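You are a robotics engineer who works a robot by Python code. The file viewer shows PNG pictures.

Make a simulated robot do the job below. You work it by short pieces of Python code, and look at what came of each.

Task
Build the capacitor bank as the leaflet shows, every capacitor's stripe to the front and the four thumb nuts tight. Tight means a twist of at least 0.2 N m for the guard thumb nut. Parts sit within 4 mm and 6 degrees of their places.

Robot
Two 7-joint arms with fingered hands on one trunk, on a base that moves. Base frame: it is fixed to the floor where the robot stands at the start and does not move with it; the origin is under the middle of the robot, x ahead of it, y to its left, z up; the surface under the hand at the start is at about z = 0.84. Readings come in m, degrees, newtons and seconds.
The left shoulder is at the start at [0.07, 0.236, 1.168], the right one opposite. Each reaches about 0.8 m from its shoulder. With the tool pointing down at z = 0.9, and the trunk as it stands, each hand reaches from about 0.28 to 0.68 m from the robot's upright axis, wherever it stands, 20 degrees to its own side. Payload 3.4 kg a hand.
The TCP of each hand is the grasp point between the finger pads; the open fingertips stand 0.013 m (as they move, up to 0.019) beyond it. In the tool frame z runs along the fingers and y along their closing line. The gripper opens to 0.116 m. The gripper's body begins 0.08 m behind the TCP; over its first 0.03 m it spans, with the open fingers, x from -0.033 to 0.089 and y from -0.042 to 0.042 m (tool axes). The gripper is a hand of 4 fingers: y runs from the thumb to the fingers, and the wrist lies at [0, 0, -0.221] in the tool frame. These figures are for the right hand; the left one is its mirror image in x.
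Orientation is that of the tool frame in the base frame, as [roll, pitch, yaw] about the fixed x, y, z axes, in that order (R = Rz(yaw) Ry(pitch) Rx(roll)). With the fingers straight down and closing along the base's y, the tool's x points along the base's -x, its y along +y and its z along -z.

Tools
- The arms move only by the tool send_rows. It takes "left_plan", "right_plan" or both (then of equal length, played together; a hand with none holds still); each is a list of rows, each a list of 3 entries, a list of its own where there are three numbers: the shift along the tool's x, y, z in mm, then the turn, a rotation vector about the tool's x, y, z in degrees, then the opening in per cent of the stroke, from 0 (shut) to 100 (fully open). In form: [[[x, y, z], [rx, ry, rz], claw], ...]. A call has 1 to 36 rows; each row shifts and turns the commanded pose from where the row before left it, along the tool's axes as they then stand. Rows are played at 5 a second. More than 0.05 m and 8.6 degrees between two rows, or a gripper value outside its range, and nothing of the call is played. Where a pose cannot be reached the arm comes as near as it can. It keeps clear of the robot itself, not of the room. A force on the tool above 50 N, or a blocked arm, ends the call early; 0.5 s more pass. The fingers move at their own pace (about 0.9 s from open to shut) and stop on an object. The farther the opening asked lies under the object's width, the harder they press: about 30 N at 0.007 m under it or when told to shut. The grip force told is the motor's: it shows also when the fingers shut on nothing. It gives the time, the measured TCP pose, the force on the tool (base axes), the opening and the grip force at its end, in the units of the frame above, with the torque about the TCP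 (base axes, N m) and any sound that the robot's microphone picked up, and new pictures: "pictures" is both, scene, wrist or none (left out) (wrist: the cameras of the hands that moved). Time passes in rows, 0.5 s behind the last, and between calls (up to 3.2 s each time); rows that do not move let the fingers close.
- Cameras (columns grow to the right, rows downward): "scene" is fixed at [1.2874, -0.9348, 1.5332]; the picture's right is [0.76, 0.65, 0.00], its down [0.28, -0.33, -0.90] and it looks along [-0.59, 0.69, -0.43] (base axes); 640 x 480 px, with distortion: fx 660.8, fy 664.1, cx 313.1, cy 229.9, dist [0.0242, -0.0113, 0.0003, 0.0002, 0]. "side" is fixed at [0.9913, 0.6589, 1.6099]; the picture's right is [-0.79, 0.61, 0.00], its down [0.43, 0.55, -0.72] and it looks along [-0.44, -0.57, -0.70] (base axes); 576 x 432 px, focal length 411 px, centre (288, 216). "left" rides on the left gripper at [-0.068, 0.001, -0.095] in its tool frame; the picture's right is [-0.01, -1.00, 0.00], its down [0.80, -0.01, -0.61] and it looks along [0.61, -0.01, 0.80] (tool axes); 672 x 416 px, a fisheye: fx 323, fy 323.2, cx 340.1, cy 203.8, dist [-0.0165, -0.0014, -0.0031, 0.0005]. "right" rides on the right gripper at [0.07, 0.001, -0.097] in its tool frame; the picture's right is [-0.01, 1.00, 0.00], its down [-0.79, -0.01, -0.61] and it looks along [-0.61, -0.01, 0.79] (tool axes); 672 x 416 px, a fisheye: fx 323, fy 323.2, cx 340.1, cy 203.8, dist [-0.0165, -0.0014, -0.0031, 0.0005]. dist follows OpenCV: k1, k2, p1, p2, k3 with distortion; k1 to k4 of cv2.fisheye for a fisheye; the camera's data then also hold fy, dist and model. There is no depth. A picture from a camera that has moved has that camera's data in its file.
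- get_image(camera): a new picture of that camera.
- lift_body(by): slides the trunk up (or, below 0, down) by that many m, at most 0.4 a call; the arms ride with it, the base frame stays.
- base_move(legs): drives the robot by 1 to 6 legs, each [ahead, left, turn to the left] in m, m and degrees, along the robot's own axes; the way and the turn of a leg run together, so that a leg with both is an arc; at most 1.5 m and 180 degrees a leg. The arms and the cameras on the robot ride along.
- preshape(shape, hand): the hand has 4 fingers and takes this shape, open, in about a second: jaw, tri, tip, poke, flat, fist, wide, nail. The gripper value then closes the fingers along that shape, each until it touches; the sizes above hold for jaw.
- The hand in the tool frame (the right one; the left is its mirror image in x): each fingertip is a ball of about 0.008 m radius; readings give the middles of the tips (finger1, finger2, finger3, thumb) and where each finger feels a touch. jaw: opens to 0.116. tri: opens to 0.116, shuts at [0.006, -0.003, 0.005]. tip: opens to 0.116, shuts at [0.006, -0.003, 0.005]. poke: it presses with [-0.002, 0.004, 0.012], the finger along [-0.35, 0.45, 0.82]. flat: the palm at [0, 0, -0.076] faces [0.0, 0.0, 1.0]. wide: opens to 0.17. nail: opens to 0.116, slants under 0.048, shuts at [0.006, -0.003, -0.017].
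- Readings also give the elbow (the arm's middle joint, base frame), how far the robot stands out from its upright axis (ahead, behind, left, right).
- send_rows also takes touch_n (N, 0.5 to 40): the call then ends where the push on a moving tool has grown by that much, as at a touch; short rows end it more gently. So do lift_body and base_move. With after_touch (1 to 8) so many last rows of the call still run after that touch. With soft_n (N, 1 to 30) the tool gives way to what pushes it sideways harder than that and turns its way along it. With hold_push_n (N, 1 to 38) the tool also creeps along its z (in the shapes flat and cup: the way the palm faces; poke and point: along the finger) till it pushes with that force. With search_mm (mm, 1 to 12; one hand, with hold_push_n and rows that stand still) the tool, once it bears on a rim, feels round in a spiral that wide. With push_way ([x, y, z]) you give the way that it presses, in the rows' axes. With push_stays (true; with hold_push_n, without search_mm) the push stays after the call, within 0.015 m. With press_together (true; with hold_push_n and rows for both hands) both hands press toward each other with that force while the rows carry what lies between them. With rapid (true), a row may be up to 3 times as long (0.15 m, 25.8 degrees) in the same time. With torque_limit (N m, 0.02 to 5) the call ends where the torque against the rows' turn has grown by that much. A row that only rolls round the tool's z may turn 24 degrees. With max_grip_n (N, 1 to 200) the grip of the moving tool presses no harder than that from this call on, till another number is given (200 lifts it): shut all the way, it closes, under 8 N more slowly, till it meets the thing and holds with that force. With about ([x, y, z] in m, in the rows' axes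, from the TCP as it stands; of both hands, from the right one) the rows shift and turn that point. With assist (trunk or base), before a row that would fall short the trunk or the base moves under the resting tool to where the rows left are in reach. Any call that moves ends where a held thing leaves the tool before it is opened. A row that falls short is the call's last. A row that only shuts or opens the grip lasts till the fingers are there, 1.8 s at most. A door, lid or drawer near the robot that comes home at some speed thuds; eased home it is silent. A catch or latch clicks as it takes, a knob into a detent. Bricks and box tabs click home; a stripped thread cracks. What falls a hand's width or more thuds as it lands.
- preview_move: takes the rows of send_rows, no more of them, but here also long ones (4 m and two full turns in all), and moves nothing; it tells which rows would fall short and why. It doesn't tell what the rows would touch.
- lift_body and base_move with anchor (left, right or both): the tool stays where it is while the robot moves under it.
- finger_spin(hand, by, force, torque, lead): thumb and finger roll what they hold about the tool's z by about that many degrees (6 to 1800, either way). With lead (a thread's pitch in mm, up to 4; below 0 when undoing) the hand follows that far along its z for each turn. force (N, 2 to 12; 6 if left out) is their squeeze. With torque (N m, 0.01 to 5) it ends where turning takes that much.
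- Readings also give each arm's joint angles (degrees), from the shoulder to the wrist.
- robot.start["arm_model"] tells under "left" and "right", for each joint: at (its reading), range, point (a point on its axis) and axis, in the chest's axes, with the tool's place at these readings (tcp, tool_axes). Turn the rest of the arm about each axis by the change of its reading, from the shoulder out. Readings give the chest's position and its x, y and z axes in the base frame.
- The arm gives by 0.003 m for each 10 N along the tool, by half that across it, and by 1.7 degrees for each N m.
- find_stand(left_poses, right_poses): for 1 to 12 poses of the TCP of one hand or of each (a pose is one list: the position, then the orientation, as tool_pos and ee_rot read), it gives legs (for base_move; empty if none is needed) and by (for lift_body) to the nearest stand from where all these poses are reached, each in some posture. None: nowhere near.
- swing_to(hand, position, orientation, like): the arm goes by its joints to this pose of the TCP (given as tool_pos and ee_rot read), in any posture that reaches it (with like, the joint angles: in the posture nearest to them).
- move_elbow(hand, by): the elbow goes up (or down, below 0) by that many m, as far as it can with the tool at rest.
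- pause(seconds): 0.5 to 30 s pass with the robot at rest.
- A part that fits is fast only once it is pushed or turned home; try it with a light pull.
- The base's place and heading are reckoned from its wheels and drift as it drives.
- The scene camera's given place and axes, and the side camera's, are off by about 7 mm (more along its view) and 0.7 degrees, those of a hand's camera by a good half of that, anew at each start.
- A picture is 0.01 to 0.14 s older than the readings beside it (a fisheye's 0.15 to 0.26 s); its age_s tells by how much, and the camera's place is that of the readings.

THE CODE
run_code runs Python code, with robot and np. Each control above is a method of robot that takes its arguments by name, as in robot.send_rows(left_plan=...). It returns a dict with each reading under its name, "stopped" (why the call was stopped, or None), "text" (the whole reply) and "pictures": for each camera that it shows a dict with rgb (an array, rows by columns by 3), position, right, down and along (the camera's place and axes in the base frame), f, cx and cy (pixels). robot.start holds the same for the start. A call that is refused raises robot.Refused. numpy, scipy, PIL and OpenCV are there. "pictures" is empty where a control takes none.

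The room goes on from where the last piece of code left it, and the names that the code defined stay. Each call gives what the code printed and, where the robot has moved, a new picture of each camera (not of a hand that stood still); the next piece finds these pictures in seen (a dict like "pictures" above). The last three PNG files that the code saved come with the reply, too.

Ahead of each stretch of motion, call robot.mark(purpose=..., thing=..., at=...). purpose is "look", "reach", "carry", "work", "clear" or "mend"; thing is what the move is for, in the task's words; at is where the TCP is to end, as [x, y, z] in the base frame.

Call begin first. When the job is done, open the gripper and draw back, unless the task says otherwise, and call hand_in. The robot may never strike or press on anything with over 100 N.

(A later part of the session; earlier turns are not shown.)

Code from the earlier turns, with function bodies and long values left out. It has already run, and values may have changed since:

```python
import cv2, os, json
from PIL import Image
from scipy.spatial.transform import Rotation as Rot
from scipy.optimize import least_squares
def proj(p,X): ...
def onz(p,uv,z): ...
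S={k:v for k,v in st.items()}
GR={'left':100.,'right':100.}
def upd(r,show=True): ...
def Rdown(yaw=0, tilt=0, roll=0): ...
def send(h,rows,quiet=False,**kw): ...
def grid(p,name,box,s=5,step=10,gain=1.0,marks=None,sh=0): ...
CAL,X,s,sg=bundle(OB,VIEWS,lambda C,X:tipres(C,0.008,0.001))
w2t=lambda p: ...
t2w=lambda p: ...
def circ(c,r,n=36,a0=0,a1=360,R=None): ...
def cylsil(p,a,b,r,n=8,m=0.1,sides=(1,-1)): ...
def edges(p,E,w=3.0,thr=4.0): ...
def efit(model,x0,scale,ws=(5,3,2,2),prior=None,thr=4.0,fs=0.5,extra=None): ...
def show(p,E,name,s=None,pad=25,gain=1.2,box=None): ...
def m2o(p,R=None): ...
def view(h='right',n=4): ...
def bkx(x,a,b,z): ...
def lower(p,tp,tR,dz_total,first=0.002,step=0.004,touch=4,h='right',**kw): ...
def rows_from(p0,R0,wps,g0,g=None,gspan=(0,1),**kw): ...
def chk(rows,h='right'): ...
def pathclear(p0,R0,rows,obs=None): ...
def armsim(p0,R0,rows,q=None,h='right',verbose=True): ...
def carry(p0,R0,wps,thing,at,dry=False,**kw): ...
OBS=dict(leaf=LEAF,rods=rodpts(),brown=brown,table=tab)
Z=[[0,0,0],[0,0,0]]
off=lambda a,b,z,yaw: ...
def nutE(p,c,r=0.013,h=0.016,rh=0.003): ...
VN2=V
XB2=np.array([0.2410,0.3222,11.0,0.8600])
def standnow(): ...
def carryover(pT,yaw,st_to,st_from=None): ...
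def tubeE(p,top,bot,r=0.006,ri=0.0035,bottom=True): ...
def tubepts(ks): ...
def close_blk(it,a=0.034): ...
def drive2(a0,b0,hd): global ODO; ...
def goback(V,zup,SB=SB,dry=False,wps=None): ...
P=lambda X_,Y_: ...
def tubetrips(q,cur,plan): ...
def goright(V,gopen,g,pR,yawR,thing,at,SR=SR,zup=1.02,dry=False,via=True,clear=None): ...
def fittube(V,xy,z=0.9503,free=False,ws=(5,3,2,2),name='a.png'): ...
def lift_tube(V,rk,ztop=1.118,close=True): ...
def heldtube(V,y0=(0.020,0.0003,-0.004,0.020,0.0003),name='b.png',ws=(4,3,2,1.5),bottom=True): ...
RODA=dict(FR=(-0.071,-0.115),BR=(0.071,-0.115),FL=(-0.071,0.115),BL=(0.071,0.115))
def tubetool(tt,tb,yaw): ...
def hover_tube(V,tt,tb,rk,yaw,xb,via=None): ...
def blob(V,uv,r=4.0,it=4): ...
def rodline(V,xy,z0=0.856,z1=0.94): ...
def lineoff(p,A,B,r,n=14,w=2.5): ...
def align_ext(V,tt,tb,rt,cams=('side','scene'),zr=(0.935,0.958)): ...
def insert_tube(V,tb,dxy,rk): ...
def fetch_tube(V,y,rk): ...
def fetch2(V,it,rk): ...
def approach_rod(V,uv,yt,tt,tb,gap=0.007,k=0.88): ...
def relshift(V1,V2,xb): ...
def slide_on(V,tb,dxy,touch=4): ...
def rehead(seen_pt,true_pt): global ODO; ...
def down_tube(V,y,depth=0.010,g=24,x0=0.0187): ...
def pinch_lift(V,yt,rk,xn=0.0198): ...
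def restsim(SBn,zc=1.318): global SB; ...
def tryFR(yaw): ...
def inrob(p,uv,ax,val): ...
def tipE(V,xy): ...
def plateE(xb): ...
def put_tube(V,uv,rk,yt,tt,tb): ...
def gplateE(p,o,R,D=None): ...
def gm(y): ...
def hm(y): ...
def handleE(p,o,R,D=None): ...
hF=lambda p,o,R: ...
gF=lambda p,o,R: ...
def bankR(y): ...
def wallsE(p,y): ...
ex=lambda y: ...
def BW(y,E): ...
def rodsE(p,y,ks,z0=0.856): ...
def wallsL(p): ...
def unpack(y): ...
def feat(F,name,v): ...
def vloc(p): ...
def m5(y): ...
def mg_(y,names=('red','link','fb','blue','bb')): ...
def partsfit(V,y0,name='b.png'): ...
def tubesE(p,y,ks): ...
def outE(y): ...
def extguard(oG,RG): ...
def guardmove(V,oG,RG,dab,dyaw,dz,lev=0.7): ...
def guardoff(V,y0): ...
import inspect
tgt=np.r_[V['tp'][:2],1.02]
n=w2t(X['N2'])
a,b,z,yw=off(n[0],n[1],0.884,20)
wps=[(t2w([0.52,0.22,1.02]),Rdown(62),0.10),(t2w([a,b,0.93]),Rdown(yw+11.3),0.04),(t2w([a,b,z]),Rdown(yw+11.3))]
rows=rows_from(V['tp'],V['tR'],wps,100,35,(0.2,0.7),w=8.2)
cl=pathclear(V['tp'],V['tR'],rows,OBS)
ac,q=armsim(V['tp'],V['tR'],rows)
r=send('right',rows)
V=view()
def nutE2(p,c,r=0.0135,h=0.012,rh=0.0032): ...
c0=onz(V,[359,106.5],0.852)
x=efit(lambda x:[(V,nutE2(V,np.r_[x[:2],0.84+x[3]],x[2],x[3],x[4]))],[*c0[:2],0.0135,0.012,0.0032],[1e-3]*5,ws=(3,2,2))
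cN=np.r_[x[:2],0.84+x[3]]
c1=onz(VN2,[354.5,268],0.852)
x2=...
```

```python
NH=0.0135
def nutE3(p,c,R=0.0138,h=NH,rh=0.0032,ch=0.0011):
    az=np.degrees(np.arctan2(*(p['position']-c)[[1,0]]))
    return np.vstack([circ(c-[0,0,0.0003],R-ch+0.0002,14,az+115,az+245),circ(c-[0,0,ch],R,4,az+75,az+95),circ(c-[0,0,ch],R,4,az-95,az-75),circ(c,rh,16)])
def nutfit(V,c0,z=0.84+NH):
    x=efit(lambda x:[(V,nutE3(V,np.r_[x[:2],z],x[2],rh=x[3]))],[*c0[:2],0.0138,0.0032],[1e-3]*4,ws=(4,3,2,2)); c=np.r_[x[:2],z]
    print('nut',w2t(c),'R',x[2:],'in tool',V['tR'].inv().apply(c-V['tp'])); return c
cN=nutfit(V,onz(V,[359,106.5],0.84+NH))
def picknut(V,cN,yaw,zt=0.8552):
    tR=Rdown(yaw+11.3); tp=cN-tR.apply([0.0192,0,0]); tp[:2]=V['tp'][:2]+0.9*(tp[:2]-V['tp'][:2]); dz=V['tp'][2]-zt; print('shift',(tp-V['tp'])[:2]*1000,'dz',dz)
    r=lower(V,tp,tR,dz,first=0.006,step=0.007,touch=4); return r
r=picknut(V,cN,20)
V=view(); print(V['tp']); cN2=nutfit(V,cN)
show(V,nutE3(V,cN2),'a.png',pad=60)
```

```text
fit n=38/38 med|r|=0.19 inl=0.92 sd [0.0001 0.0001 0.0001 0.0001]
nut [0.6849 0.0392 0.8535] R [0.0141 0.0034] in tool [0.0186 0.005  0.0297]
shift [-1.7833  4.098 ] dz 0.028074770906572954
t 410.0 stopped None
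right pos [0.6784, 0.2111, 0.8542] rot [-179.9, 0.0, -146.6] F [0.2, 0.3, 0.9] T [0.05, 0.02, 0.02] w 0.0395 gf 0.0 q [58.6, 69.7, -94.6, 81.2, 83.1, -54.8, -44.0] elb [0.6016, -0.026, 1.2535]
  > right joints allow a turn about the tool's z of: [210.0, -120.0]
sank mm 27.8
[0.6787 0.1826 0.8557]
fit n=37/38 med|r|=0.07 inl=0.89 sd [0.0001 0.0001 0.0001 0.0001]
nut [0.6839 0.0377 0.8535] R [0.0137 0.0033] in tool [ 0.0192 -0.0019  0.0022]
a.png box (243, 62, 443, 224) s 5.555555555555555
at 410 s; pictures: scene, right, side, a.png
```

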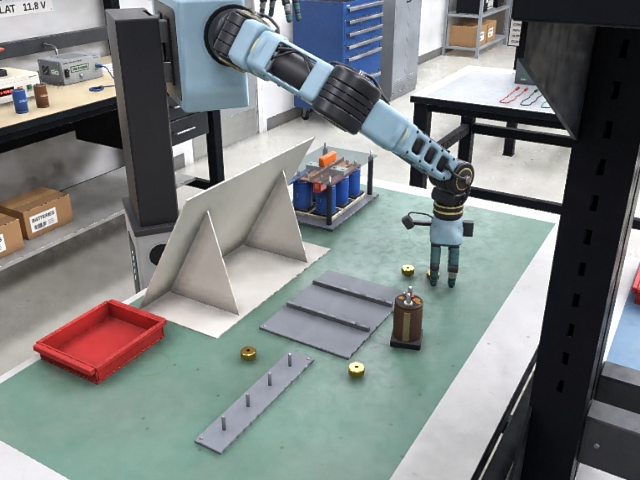

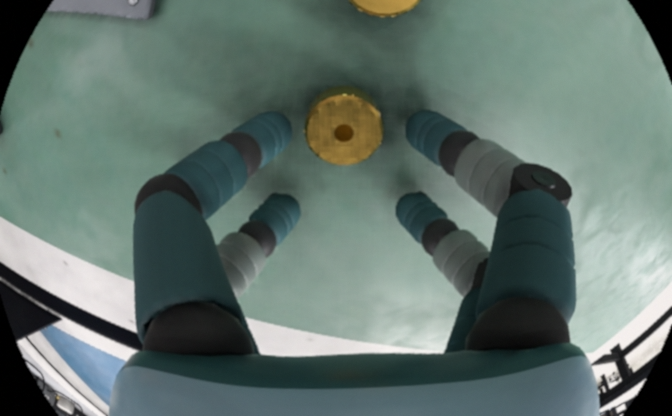

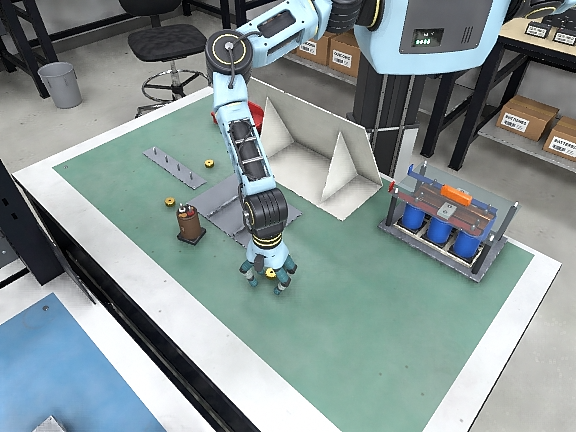

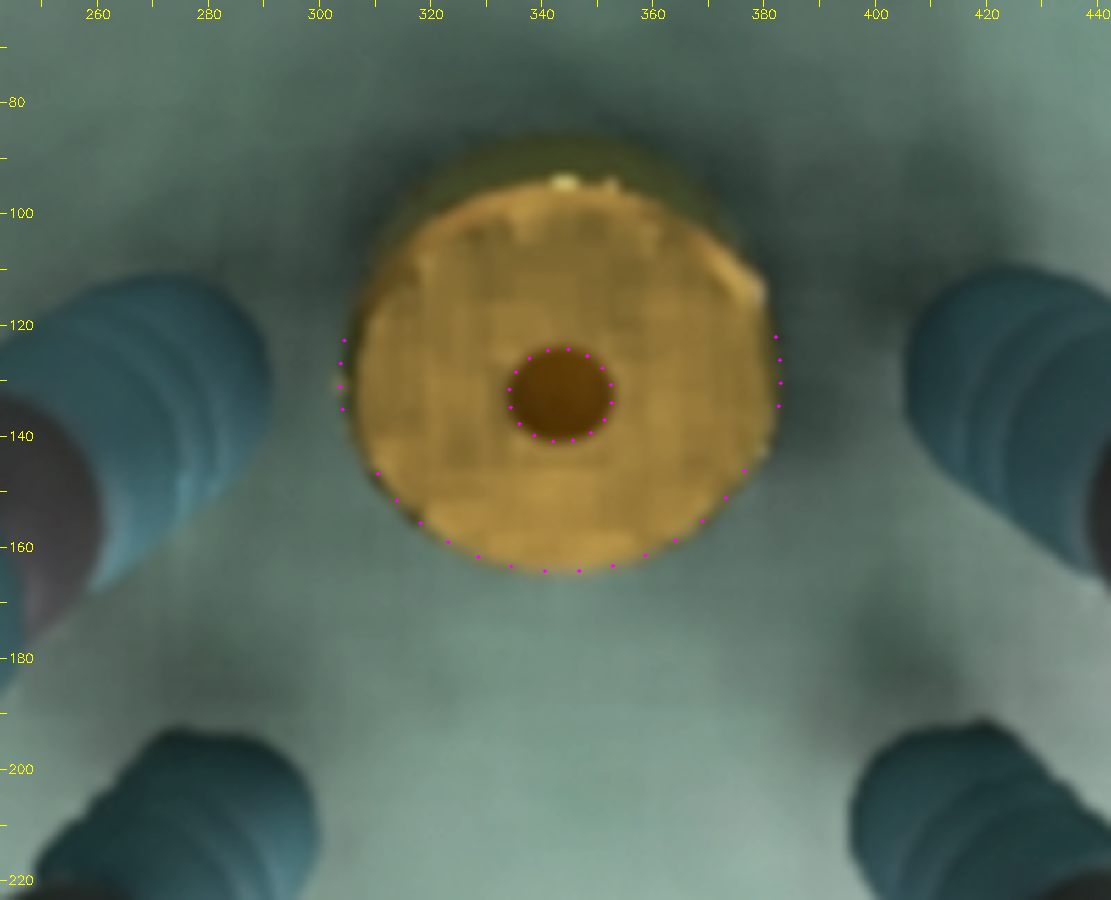

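```python
r=send('right',[[[0,-1.0,0],[0,0,0],0]]+[Z+[0]]*4,max_grip_n=8); print(S['right_fingertips'],r.get('right_touch'))
V=view(); cN3=nutfit(V,cN2)
show(V,nutE3(V,cN3),'a.png',pad=60)
```

```text
t 411.7 stopped None
right pos [0.6782, 0.2097, 0.8546] rot [179.7, 0.0, -146.6] F [-0.7, 1.1, 2.1] T [0.03, -0.02, 0.0] w 0.0167 gf 1.7 q [58.3, 70.1, -94.4, 81.3, 83.7, -54.4, -44.7] elb [0.6041, -0.0307, 1.2555]
  > right joints allow a turn about the tool's z of: [210.0, -120.0]
[[0.019, 0.0217, 0.0038], [-0.019, 0.009, 0.0051], [-0.0185, -0.0077, 0.0049], [0.0178, -0.0194, 0.0043]] [None, [-0.0179, 0.0102, 0.0153], None, None]
fit n=20/38 med|r|=0.47 inl=0.55 sd [0.0001 0.0001 0.0001 0.0001]
nut [0.6837 0.0384 0.8535] R [0.0136 0.0028] in tool [ 0.0191 -0.001   0.002 ]
a.png box (246, 61, 445, 224) s 5.521472392638037
at 412 s; pictures: scene, right, side, a.png
```

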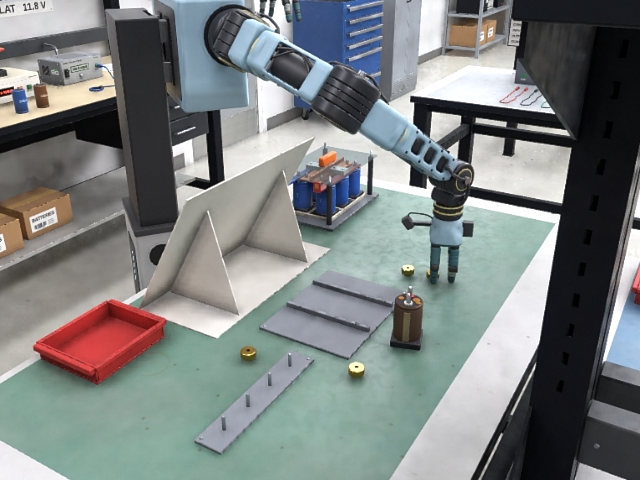

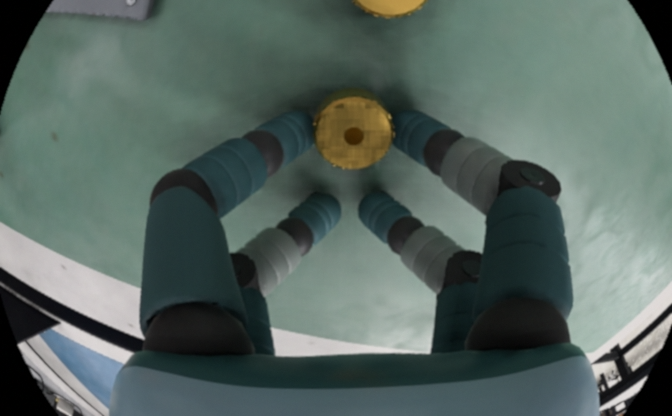

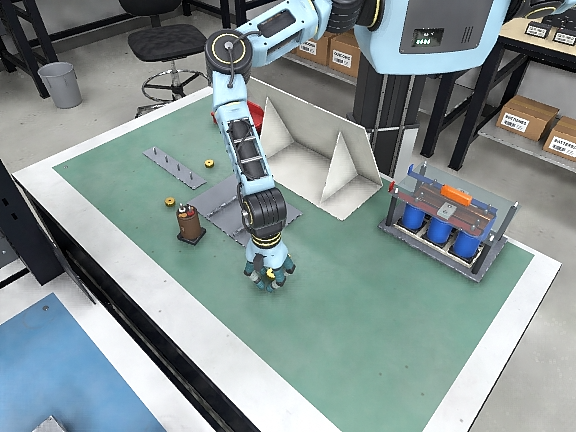

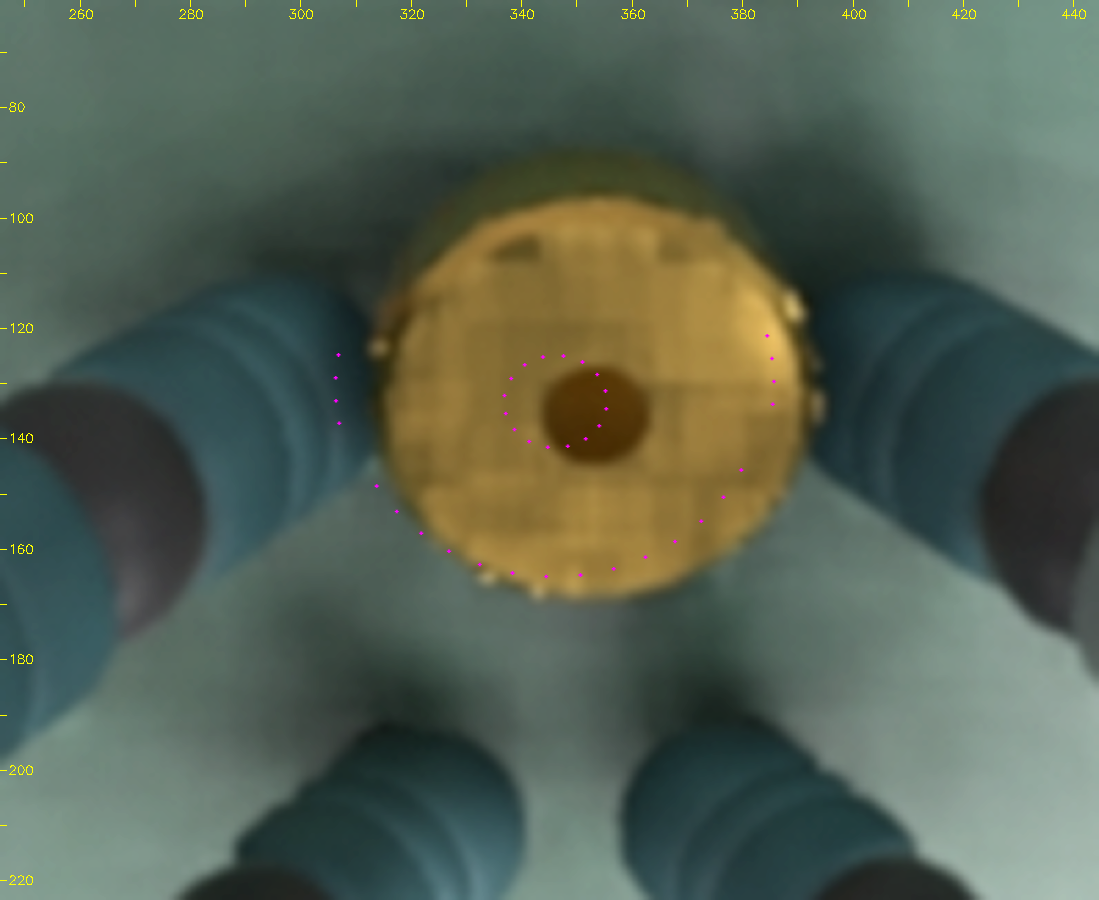

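```python
r=send('right',[Z+[0]]*3); print(S['right_fingertips'],r.get('right_touch'))
V=view(); cN3=nutfit(V,onz(V,[353.3,135.8],0.84+NH))
show(V,nutE3(V,cN3),'a.png',pad=60)
```

```text
t 412.4 stopped None
right pos [0.6792, 0.2085, 0.8547] rot [179.9, -0.1, -146.6] F [0.9, 0.0, 0.8] T [0.02, -0.04, 0.0] w 0.0155 gf 8.0 q [58.3, 70.0, -94.4, 81.2, 83.7, -54.4, -44.7] elb [0.6021, -0.031, 1.252]
  > right joints allow a turn about the tool's z of: [210.0, -120.0]
[[0.0194, 0.0197, 0.0038], [-0.0188, 0.0053, 0.0038], [-0.0183, -0.0053, 0.0036], [0.0184, -0.0171, 0.004]] [[0.0191, 0.0141, 0.0047], None, None, [0.0178, -0.0115, 0.0047]]
fit n=34/38 med|r|=0.14 inl=0.97 sd [0.0001 0.0001 0.0001 0.0001]
nut [0.6837 0.0417 0.8535] R [0.0141 0.0034] in tool [0.0179 0.0015 0.0015]
a.png box (253, 63, 452, 228) s 5.454545454545454
at 412 s; pictures: scene, side, a.png
```

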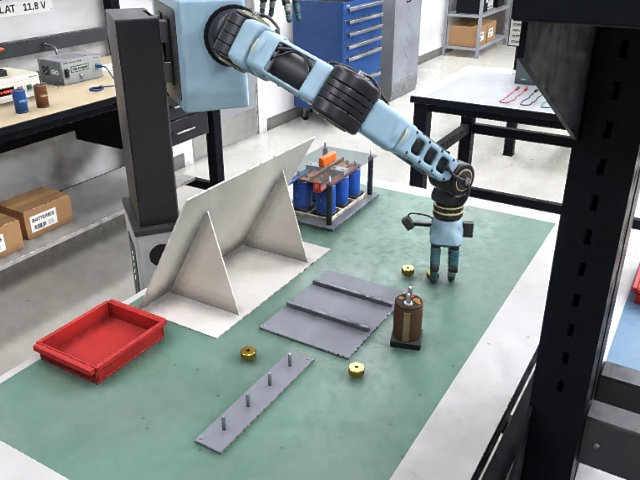

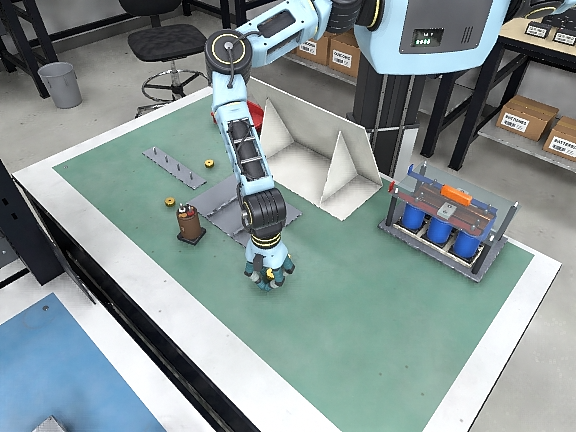

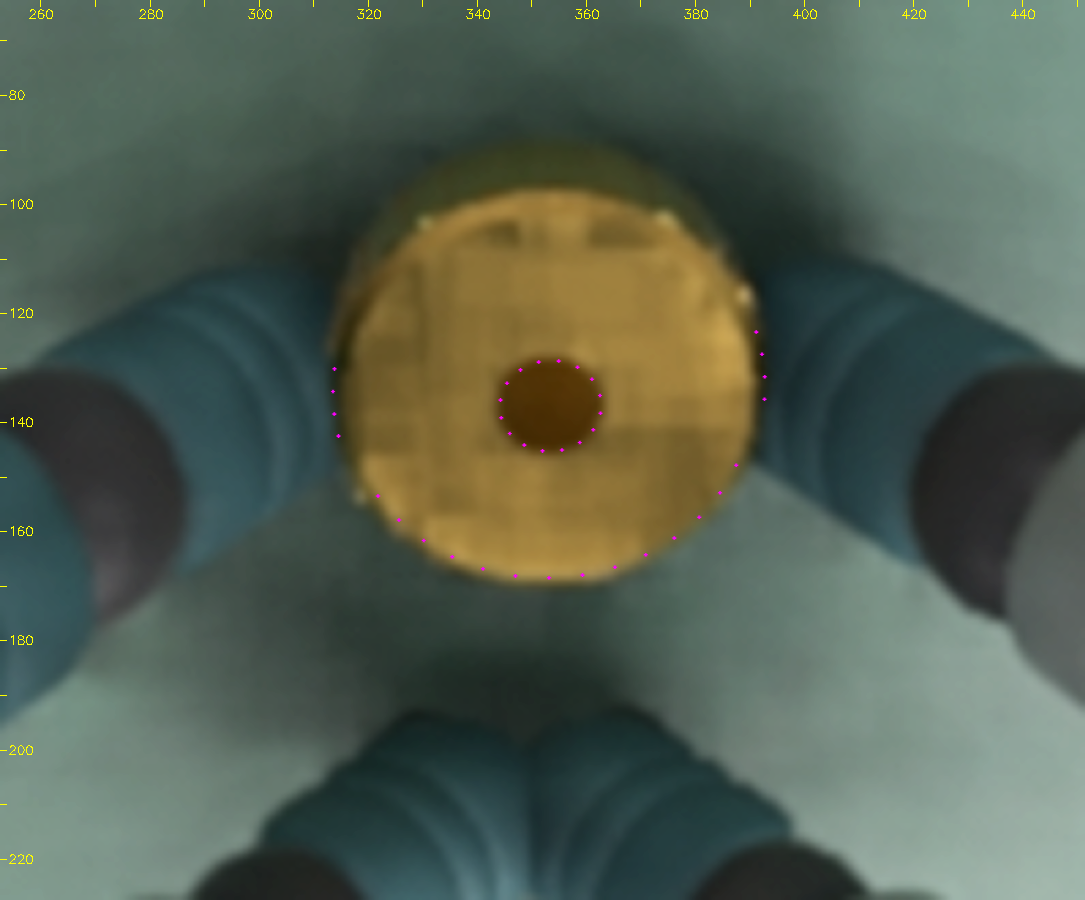

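```python
HN=np.array([0.0182,0.0014,0.001])
def rodtop(k): 
    p=bkx(XB2,*RODA[k],0); return np.r_[p[:2],0.9754]
def nutpose(k,yaw,H,dx=0.0):
    tR=Rdown(yaw+11.3); return rodtop(k)+[0,0,H+0.014]-tR.apply(HN+[dx,0,0]),tR
tp,tR=nutpose('BL',90,0.042,0.004); print(w2t(tp))
wps=[(np.r_[V['tp'][:2],0.90],V['tR'],0.03),(t2w([0.55,0.25,1.035]),Rdown(70),0.10),(tp,tR)]
r=carry(V['tp'],V['tR'],wps,'thumb nut',nutpose('BL',90,0)[0],v=0.04); print(S['right_fingertips'],r.get('right_touch'))
V=view(); VH=V
Image.fromarray(cv2.resize(V['rgb'],None,fx=1.8,fy=1.8,interpolation=cv2.INTER_CUBIC)).save('b.png')
cH=V['tp']+V['tR'].apply(HN)
show(V,np.vstack([nutE3(V,cH),circ(rodtop('BL'),0.002,10),cylsil(V,rodtop('BL')-[0,0,0.001],rodtop('BL')-[0,0,0.013],0.003,4)]),'a.png',pad=50)
```

```text
[0.3725 0.4056 1.0324]
rows 16
clearance mm,row,sphere {'leaf': (153, 7, 28), 'rods': (44, 15, 18)}
arm clearance mm 126 row 15 Dmax 0.507 q end [ 81.   5. -89.  70.  81. -87. -64.] psi -6 elbow [0.4814 0.1215 1.2735]
t 416.9 stopped None
right pos [0.2728, 0.4788, 1.0306] rot [-179.8, -0.2, -76.4] F [0.4, -0.4, -0.7] T [-0.01, 0.01, 0.0] w 0.0144 gf 8.0 q [81.3, 5.8, -89.8, 71.4, 81.8, -86.7, -62.6] elb [0.4495, 0.2283, 1.2776]
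  > right joints allow a turn about the tool's z of: [240.0, -100.0]
[[0.0194, 0.0197, 0.0038], [-0.0188, 0.0053, 0.0038], [-0.0193, -0.0051, 0.0039], [0.0184, -0.0171, 0.004]] [[0.0184, 0.0142, 0.0035], None, None, [0.0176, -0.0124, 0.0045]]
a.png box (263, 30, 442, 218) s 4.787234042553192
at 417 s; pictures: scene, right, side, b.png, a.png
```

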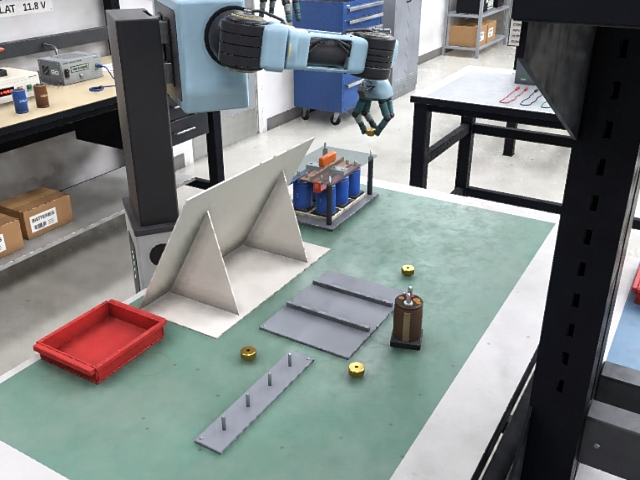

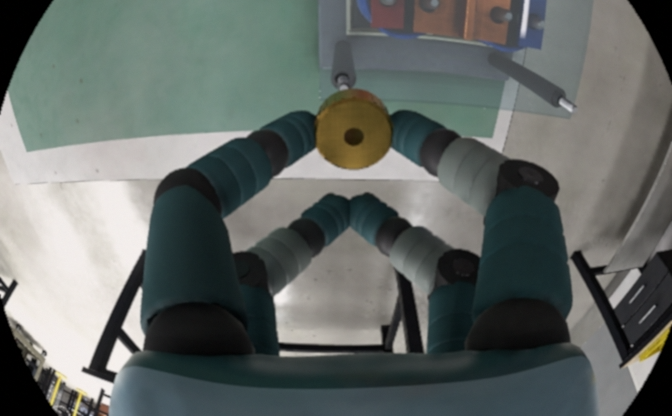

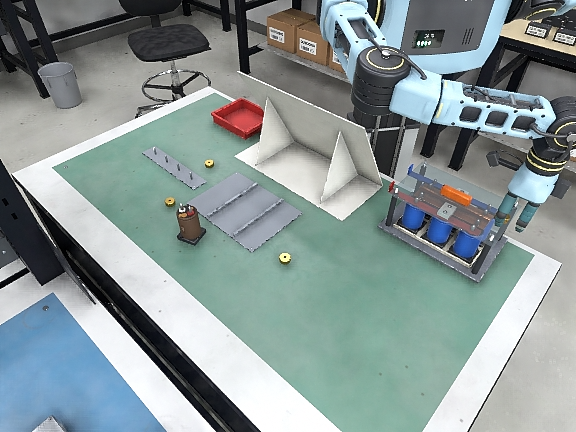

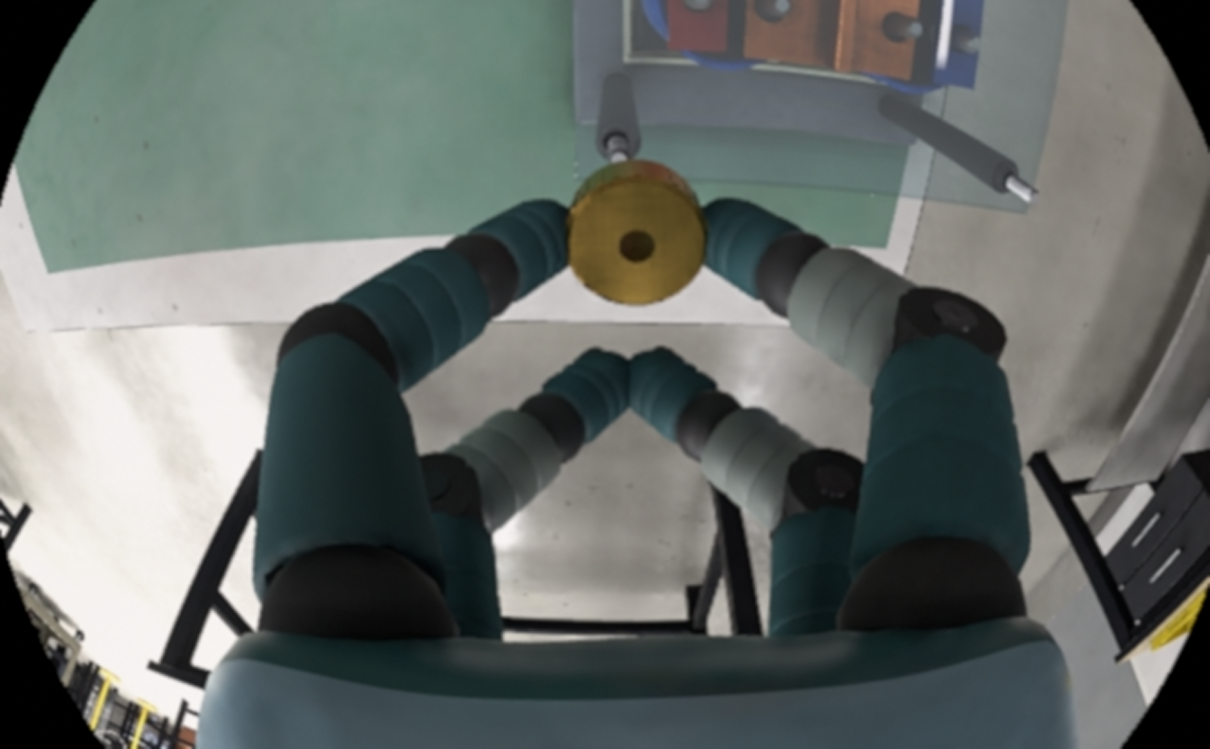

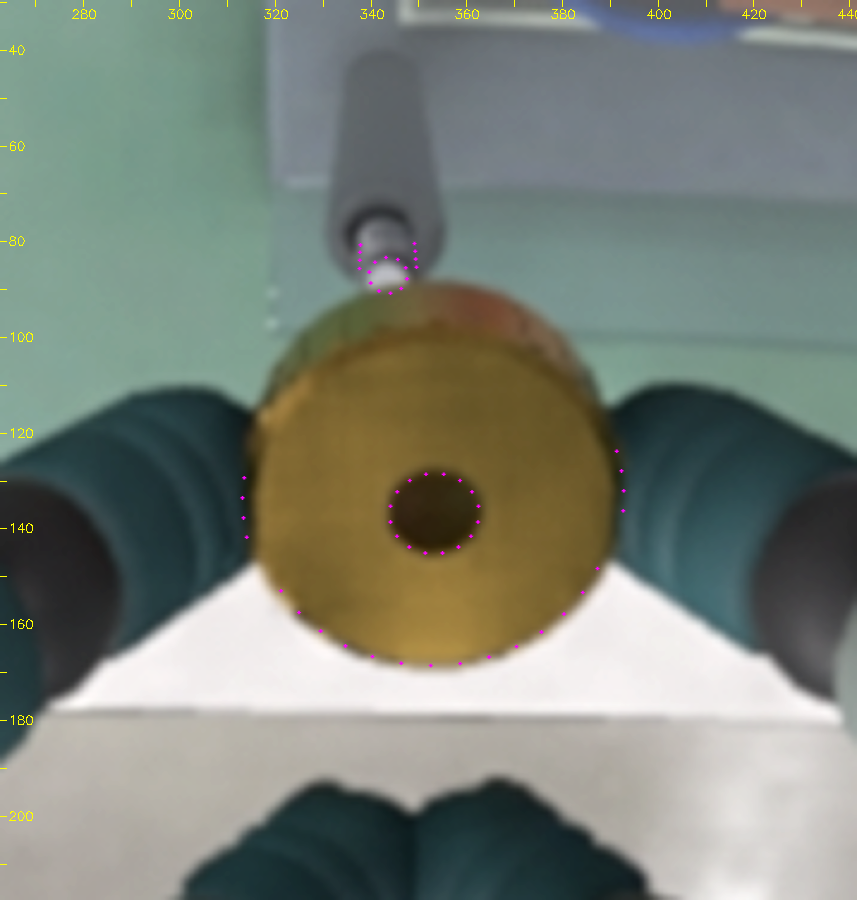

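```python
def nutT(V,cb,R,h,rh,tilt=0,ch=0.001):
    """cb: bottom centre in tool; nut frame z up"""
    Rn=V['tR']*Rot.from_euler('y',tilt,degrees=True)*Rot.from_euler('x',180,degrees=True); o=V['tp']+V['tR'].apply(cb); up=Rn.apply([0,0,1])
    return np.vstack([circ(o+up*ch,R,14,-50,50,Rn),circ(o+up*(h-ch),R,4,118,132,Rn),circ(o+up*(h-ch),R,4,228,242,Rn),circ(o+up*(h-0.0003),R-ch+0.0002,10,150,210,Rn),circ(o+up*h,rh,16,R=Rn)])
x=efit(lambda x:[(V,nutT(V,[x[0],x[1],0.015],x[2],x[3],x[4]))],[0.0182,0.0014,0.0138,0.014,0.0033],[1e-3]*5,ws=(3,2,2)); print(x)
NP=x.copy()
show(V,nutT(V,[x[0],x[1],0.015],*x[2:]),'a.png',pad=30)
grid(V,'b.png',(320,30,370,100),12,gain=1.4)
```

```text
fit n=48/48 med|r|=0.19 inl=0.85 sd [0.0003 0.0001 0.0002 0.0007 0.0001]
[0.0175 0.0015 0.0142 0.0123 0.0034]
a.png box (288, 58, 417, 198) s 6.428571428571429
at 417 s; pictures: a.png, b.png
```

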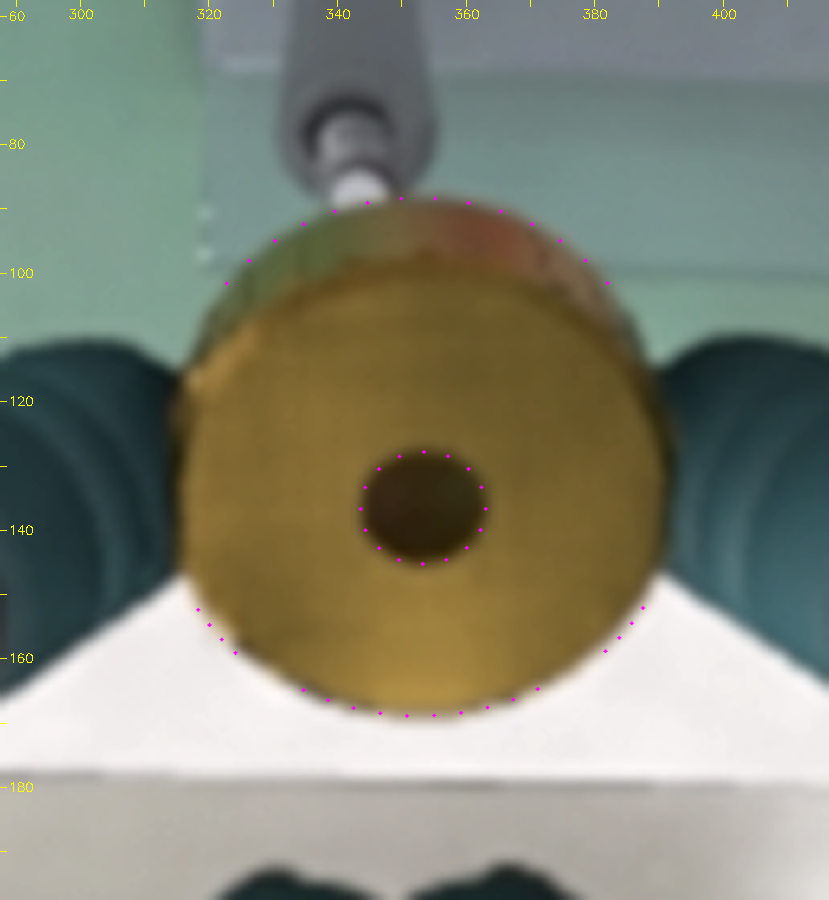

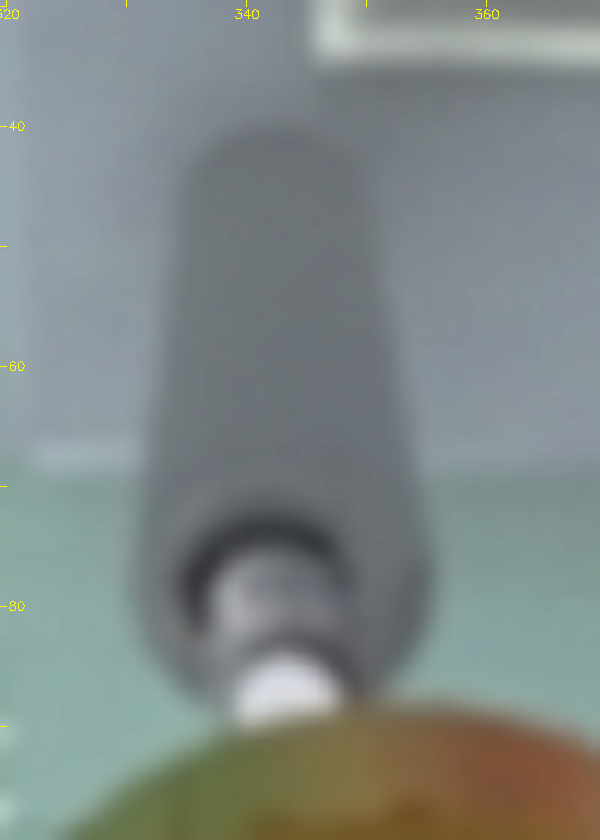

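```python
HB=np.array([0.0178,0.0015,0.015])
rt=onz(V,[343.5,88.0],0.9754); print('rod',rt-rodtop('BL'),'in tool',V['tR'].inv().apply(rt-V['tp'])-HB)
tR=Rdown(101.3); tp=rt-tR.apply(HB); dz=V['tp'][2]-tp[2]-0.005
tp[:2]=V['tp'][:2]+0.85*(tp[:2]-V['tp'][:2]); print((tp-V['tp'])*1000,dz)
r=lower(V,tp,tR,dz,first=0.008,step=0.008,touch=3)
V=view(); 
print('rod in tool',V['tR'].inv().apply(rt-V['tp'])-HB)
try: d=relshift(VH,V,XB2); print('shift',d,'rod in tool',V['tR'].inv().apply(rt+d-V['tp'])-HB)
except Exception as e: print(e)
Image.fromarray(cv2.resize(V['rgb'],None,fx=1.8,fy=1.8,interpolation=cv2.INTER_CUBIC)).save('b.png')
```

```text
rod [-0.      0.0005  0.    ] in tool [ 0.0007 -0.003   0.0424]
[  2.7499  -0.2227 -42.3527] 0.0373527086375467
t 419.0 stopped None
right pos [0.2769, 0.4806, 0.994] rot [179.9, 0.1, -76.5] F [0.0, -0.3, -1.0] T [0.01, -0.02, 0.0] w 0.0144 gf 8.4 q [77.6, 5.6, -91.5, 69.4, 79.2, -82.9, -64.0] elb [0.4494, 0.2251, 1.2589]
  > right joints allow a turn about the tool's z of: [240.0, -100.0]
sank mm 36.6
rod in tool [0.001  0.0007 0.0029]
fit n=113/130 med|r|=0.27 inl=0.78 sd [0.0001 0.0001 0.0002]
shift [-0.001   0.0019 -0.0023] rod in tool [-0.0011  0.0013  0.0053]
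at 419 s; pictures: scene, right, side, b.png
```

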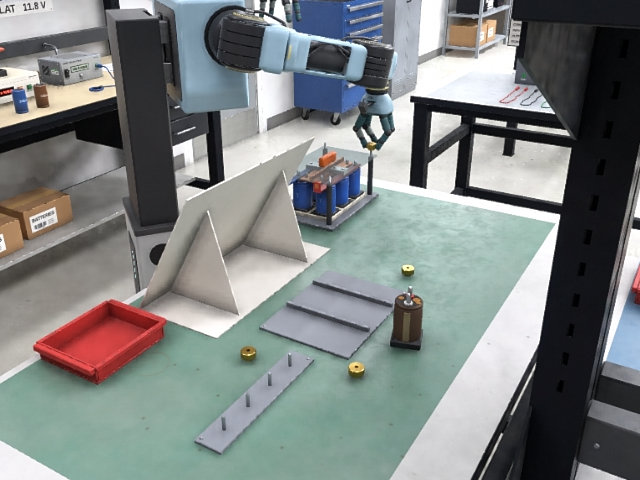

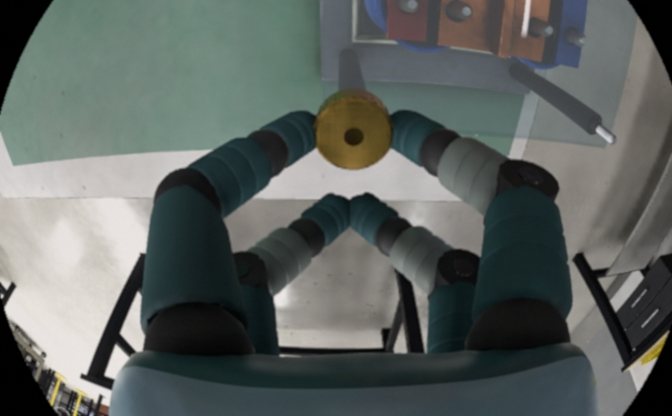

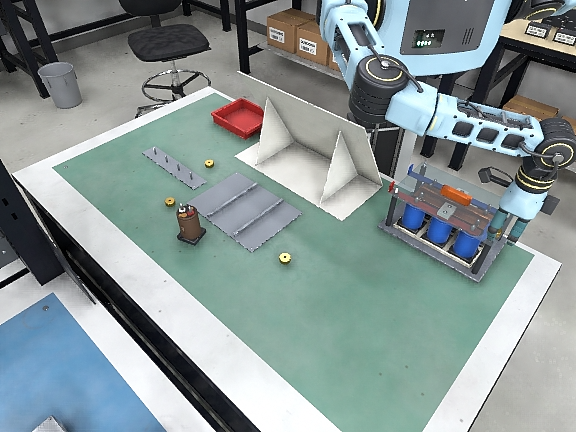

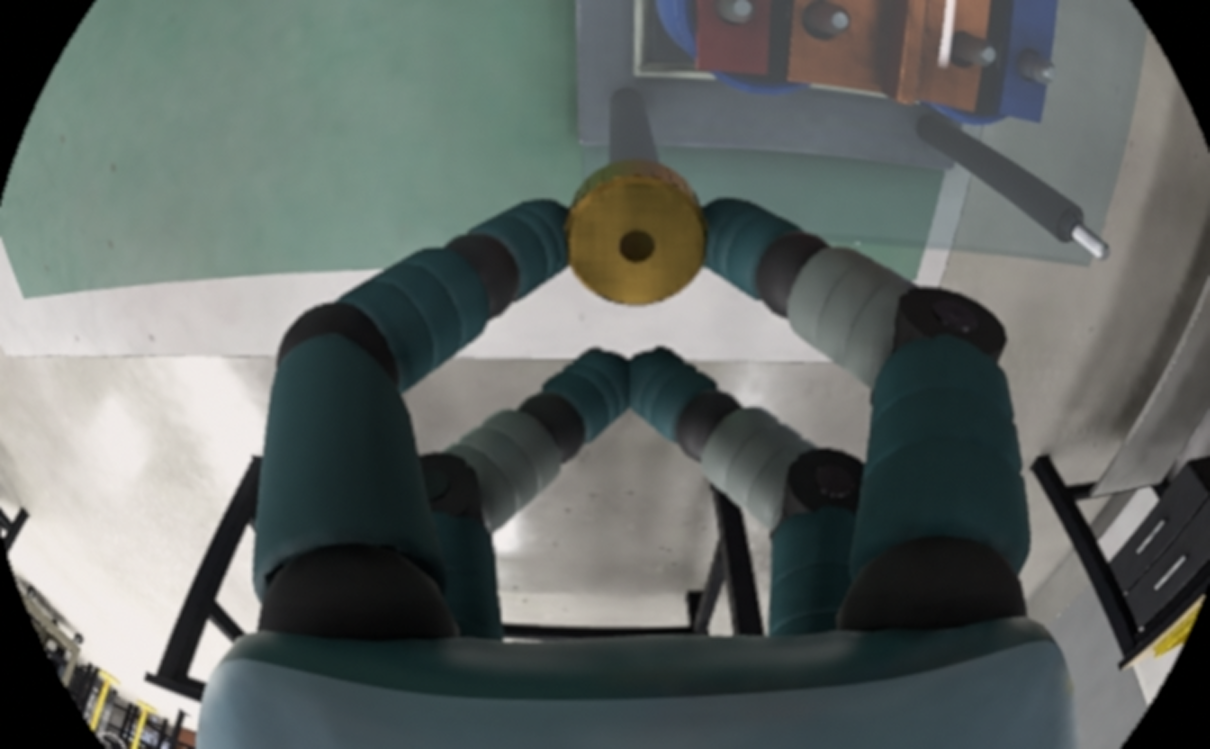

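```python
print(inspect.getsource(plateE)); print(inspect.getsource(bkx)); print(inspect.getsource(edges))
grid(VH,'a.png',(360,0,600,125),5,gain=1.2); grid(V,'b.png',(380,0,630,155),4.8,gain=1.2)
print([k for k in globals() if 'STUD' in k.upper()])
```

```text
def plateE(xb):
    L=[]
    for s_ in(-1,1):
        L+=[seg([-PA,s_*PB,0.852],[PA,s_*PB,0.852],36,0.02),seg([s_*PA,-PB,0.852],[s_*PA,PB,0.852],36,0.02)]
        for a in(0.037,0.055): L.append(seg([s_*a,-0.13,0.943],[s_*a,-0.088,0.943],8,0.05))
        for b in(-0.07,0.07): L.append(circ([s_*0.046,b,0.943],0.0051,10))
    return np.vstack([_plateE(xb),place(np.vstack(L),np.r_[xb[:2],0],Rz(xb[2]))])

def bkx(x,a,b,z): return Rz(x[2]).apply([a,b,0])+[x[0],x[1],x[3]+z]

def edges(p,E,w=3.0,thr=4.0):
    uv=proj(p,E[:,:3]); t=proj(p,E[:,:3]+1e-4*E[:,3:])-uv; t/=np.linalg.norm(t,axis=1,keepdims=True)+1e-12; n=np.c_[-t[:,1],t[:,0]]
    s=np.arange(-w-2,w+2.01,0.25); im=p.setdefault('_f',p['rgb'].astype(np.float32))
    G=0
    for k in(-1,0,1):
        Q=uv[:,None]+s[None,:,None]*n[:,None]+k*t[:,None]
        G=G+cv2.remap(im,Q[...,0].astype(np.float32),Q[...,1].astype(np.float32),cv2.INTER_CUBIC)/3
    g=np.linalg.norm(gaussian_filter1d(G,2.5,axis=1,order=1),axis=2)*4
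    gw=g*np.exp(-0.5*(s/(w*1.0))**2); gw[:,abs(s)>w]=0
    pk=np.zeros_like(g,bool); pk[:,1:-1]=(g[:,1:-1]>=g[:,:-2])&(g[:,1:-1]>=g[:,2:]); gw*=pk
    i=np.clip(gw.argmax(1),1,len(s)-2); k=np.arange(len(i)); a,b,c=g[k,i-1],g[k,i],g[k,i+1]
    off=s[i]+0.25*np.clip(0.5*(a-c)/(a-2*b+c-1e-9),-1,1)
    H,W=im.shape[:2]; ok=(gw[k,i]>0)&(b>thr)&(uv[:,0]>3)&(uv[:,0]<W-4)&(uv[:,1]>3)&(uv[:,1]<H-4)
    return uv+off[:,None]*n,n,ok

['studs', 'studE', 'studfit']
at 419 s; pictures: a.png, b.png
```

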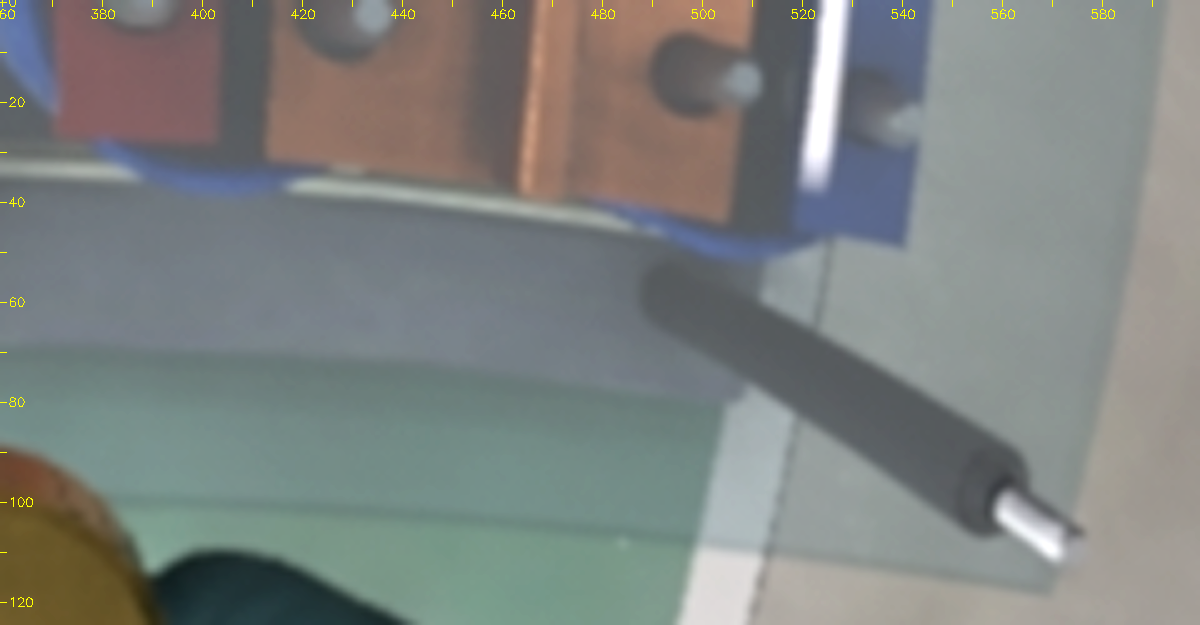

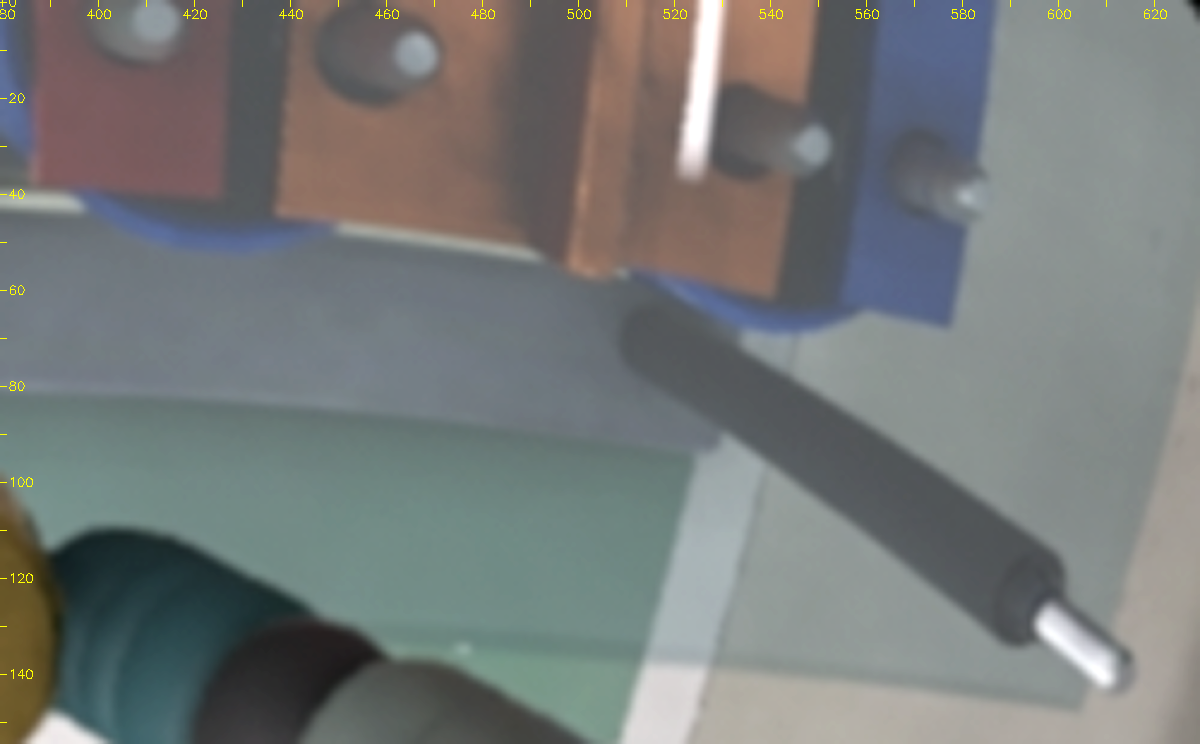

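```python
def ortho_(p,c,half,res=0.00015):
    n=int(half/res); g=np.arange(-n,n+1)*res; A,B=np.meshgrid(g,g); P=np.c_[c[0]+A.ravel(),c[1]+B.ravel(),np.full(A.size,c[2])]; uv=proj(p,P).reshape(*A.shape,2).astype(np.float32)
    return cv2.remap(p['rgb'].astype(np.float32),uv[...,0],uv[...,1],cv2.INTER_CUBIC,borderMode=cv2.BORDER_REPLICATE)
def track(V1,V2,P,half=0.004,srch=0.005,res=0.00015):
    a=ortho_(V1,P,half,res); b=ortho_(V2,P,half+srch,res); m=cv2.matchTemplate(b,a,cv2.TM_CCOEFF_NORMED); j,i=np.unravel_index(m.argmax(),m.shape); c=(m.shape[0]-1)/2
    return np.r_[(i-c)*res,(j-c)*res,0],m.max()
def relpose(V1,V2,feats,target):
    Ps=[];uv=[]
    for P,half in feats:
        d,q=track(V1,V2,P,half); print(w2t(P).round(4),(d[:2]*1000).round(2),round(float(q),2))
        if q>0.75: Ps.append(P); uv.append(proj(V2,(P+d)[None])[0])
    Ps=np.array(Ps);uv=np.array(uv); o=V2['tp']
    T=lambda x,P:Rot.from_rotvec(np.radians(x[3:])).apply(P-o)+o+x[:3]/1000
    s=least_squares(lambda x:np.r_[(proj(V2,T(x,Ps))-uv).ravel(),0.4*x/[2,2,1,.3,.3,.3]],np.zeros(6),loss='soft_l1',f_scale=0.5)
    print('x',s.x.round(2),'res',s.fun[:-6].round(1)); return T(s.x,target)
F=[((434,3.5),0.955,0.003),((508.3,15.5),0.955,0.003),((403,28),0.943,0.004),((370.5,27),0.943,0.004),((413,31.5),0.943,0.004),((505,44),0.943,0.004),((540.5,49),0.943,0.004),((569,118),0.961,0.005),((560,101),0.959,0.005),((322,68.5),0.846,0.007),((508,79),0.846,0.007),((347,34),0.852,0.006),((492,57),0.847,0.007)]
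feats=[(np.ravel(onz(VH,uv,z)),h) for uv,z,h in F]
rt2=relpose(VH,V,feats,rt); print('rod in tool',V['tR'].inv().apply(rt2-V['tp'])-HB)
```

```text
[0.3228 0.3388 0.955 ] [-0.3  2.1] 0.89
[0.2774 0.3385 0.955 ] [0.75 1.95] 0.98
[0.3369 0.3555 0.943 ] [-0.3  1.5] 0.99
[0.3555 0.3558 0.943 ] [ 0.6 -0.6] 0.91
[0.331  0.3572 0.943 ] [-0.15  1.35] 0.95
[0.2709 0.3576 0.943 ] [0.9  1.35] 0.97
[0.2432 0.356  0.943 ] [1.05 1.8 ] 0.99
[0.2193 0.3958 0.961 ] [-1.8  1.5] 0.72
[0.2298 0.3855 0.959 ] [0.9 1.2] 0.99
[0.3894 0.4041 0.846 ] [-1.35  1.05] 0.85
[0.2098 0.4033 0.846 ] [0.75 1.65] 1.0
[0.3673 0.3717 0.852 ] [-0.75  1.8 ] 0.98
[0.2318 0.3834 0.847 ] [0.   1.65] 0.99
x [-0.71  1.49 -1.98  0.13  0.08 -0.02] res [-0.4 -1.1  0.2 -0.2 -0.1 -0.2  1.3  4.5 -0.1  0.1  0.2  0.6  0.2 -0.1 -0.5 -0.1 -0.6  0.1  0.3  0.1  0.1 -0.4 -0.2 -0. ]
rod in tool [-0.0007  0.0011  0.0049]
at 419 s; pictures: none, as the robot has not moved
```

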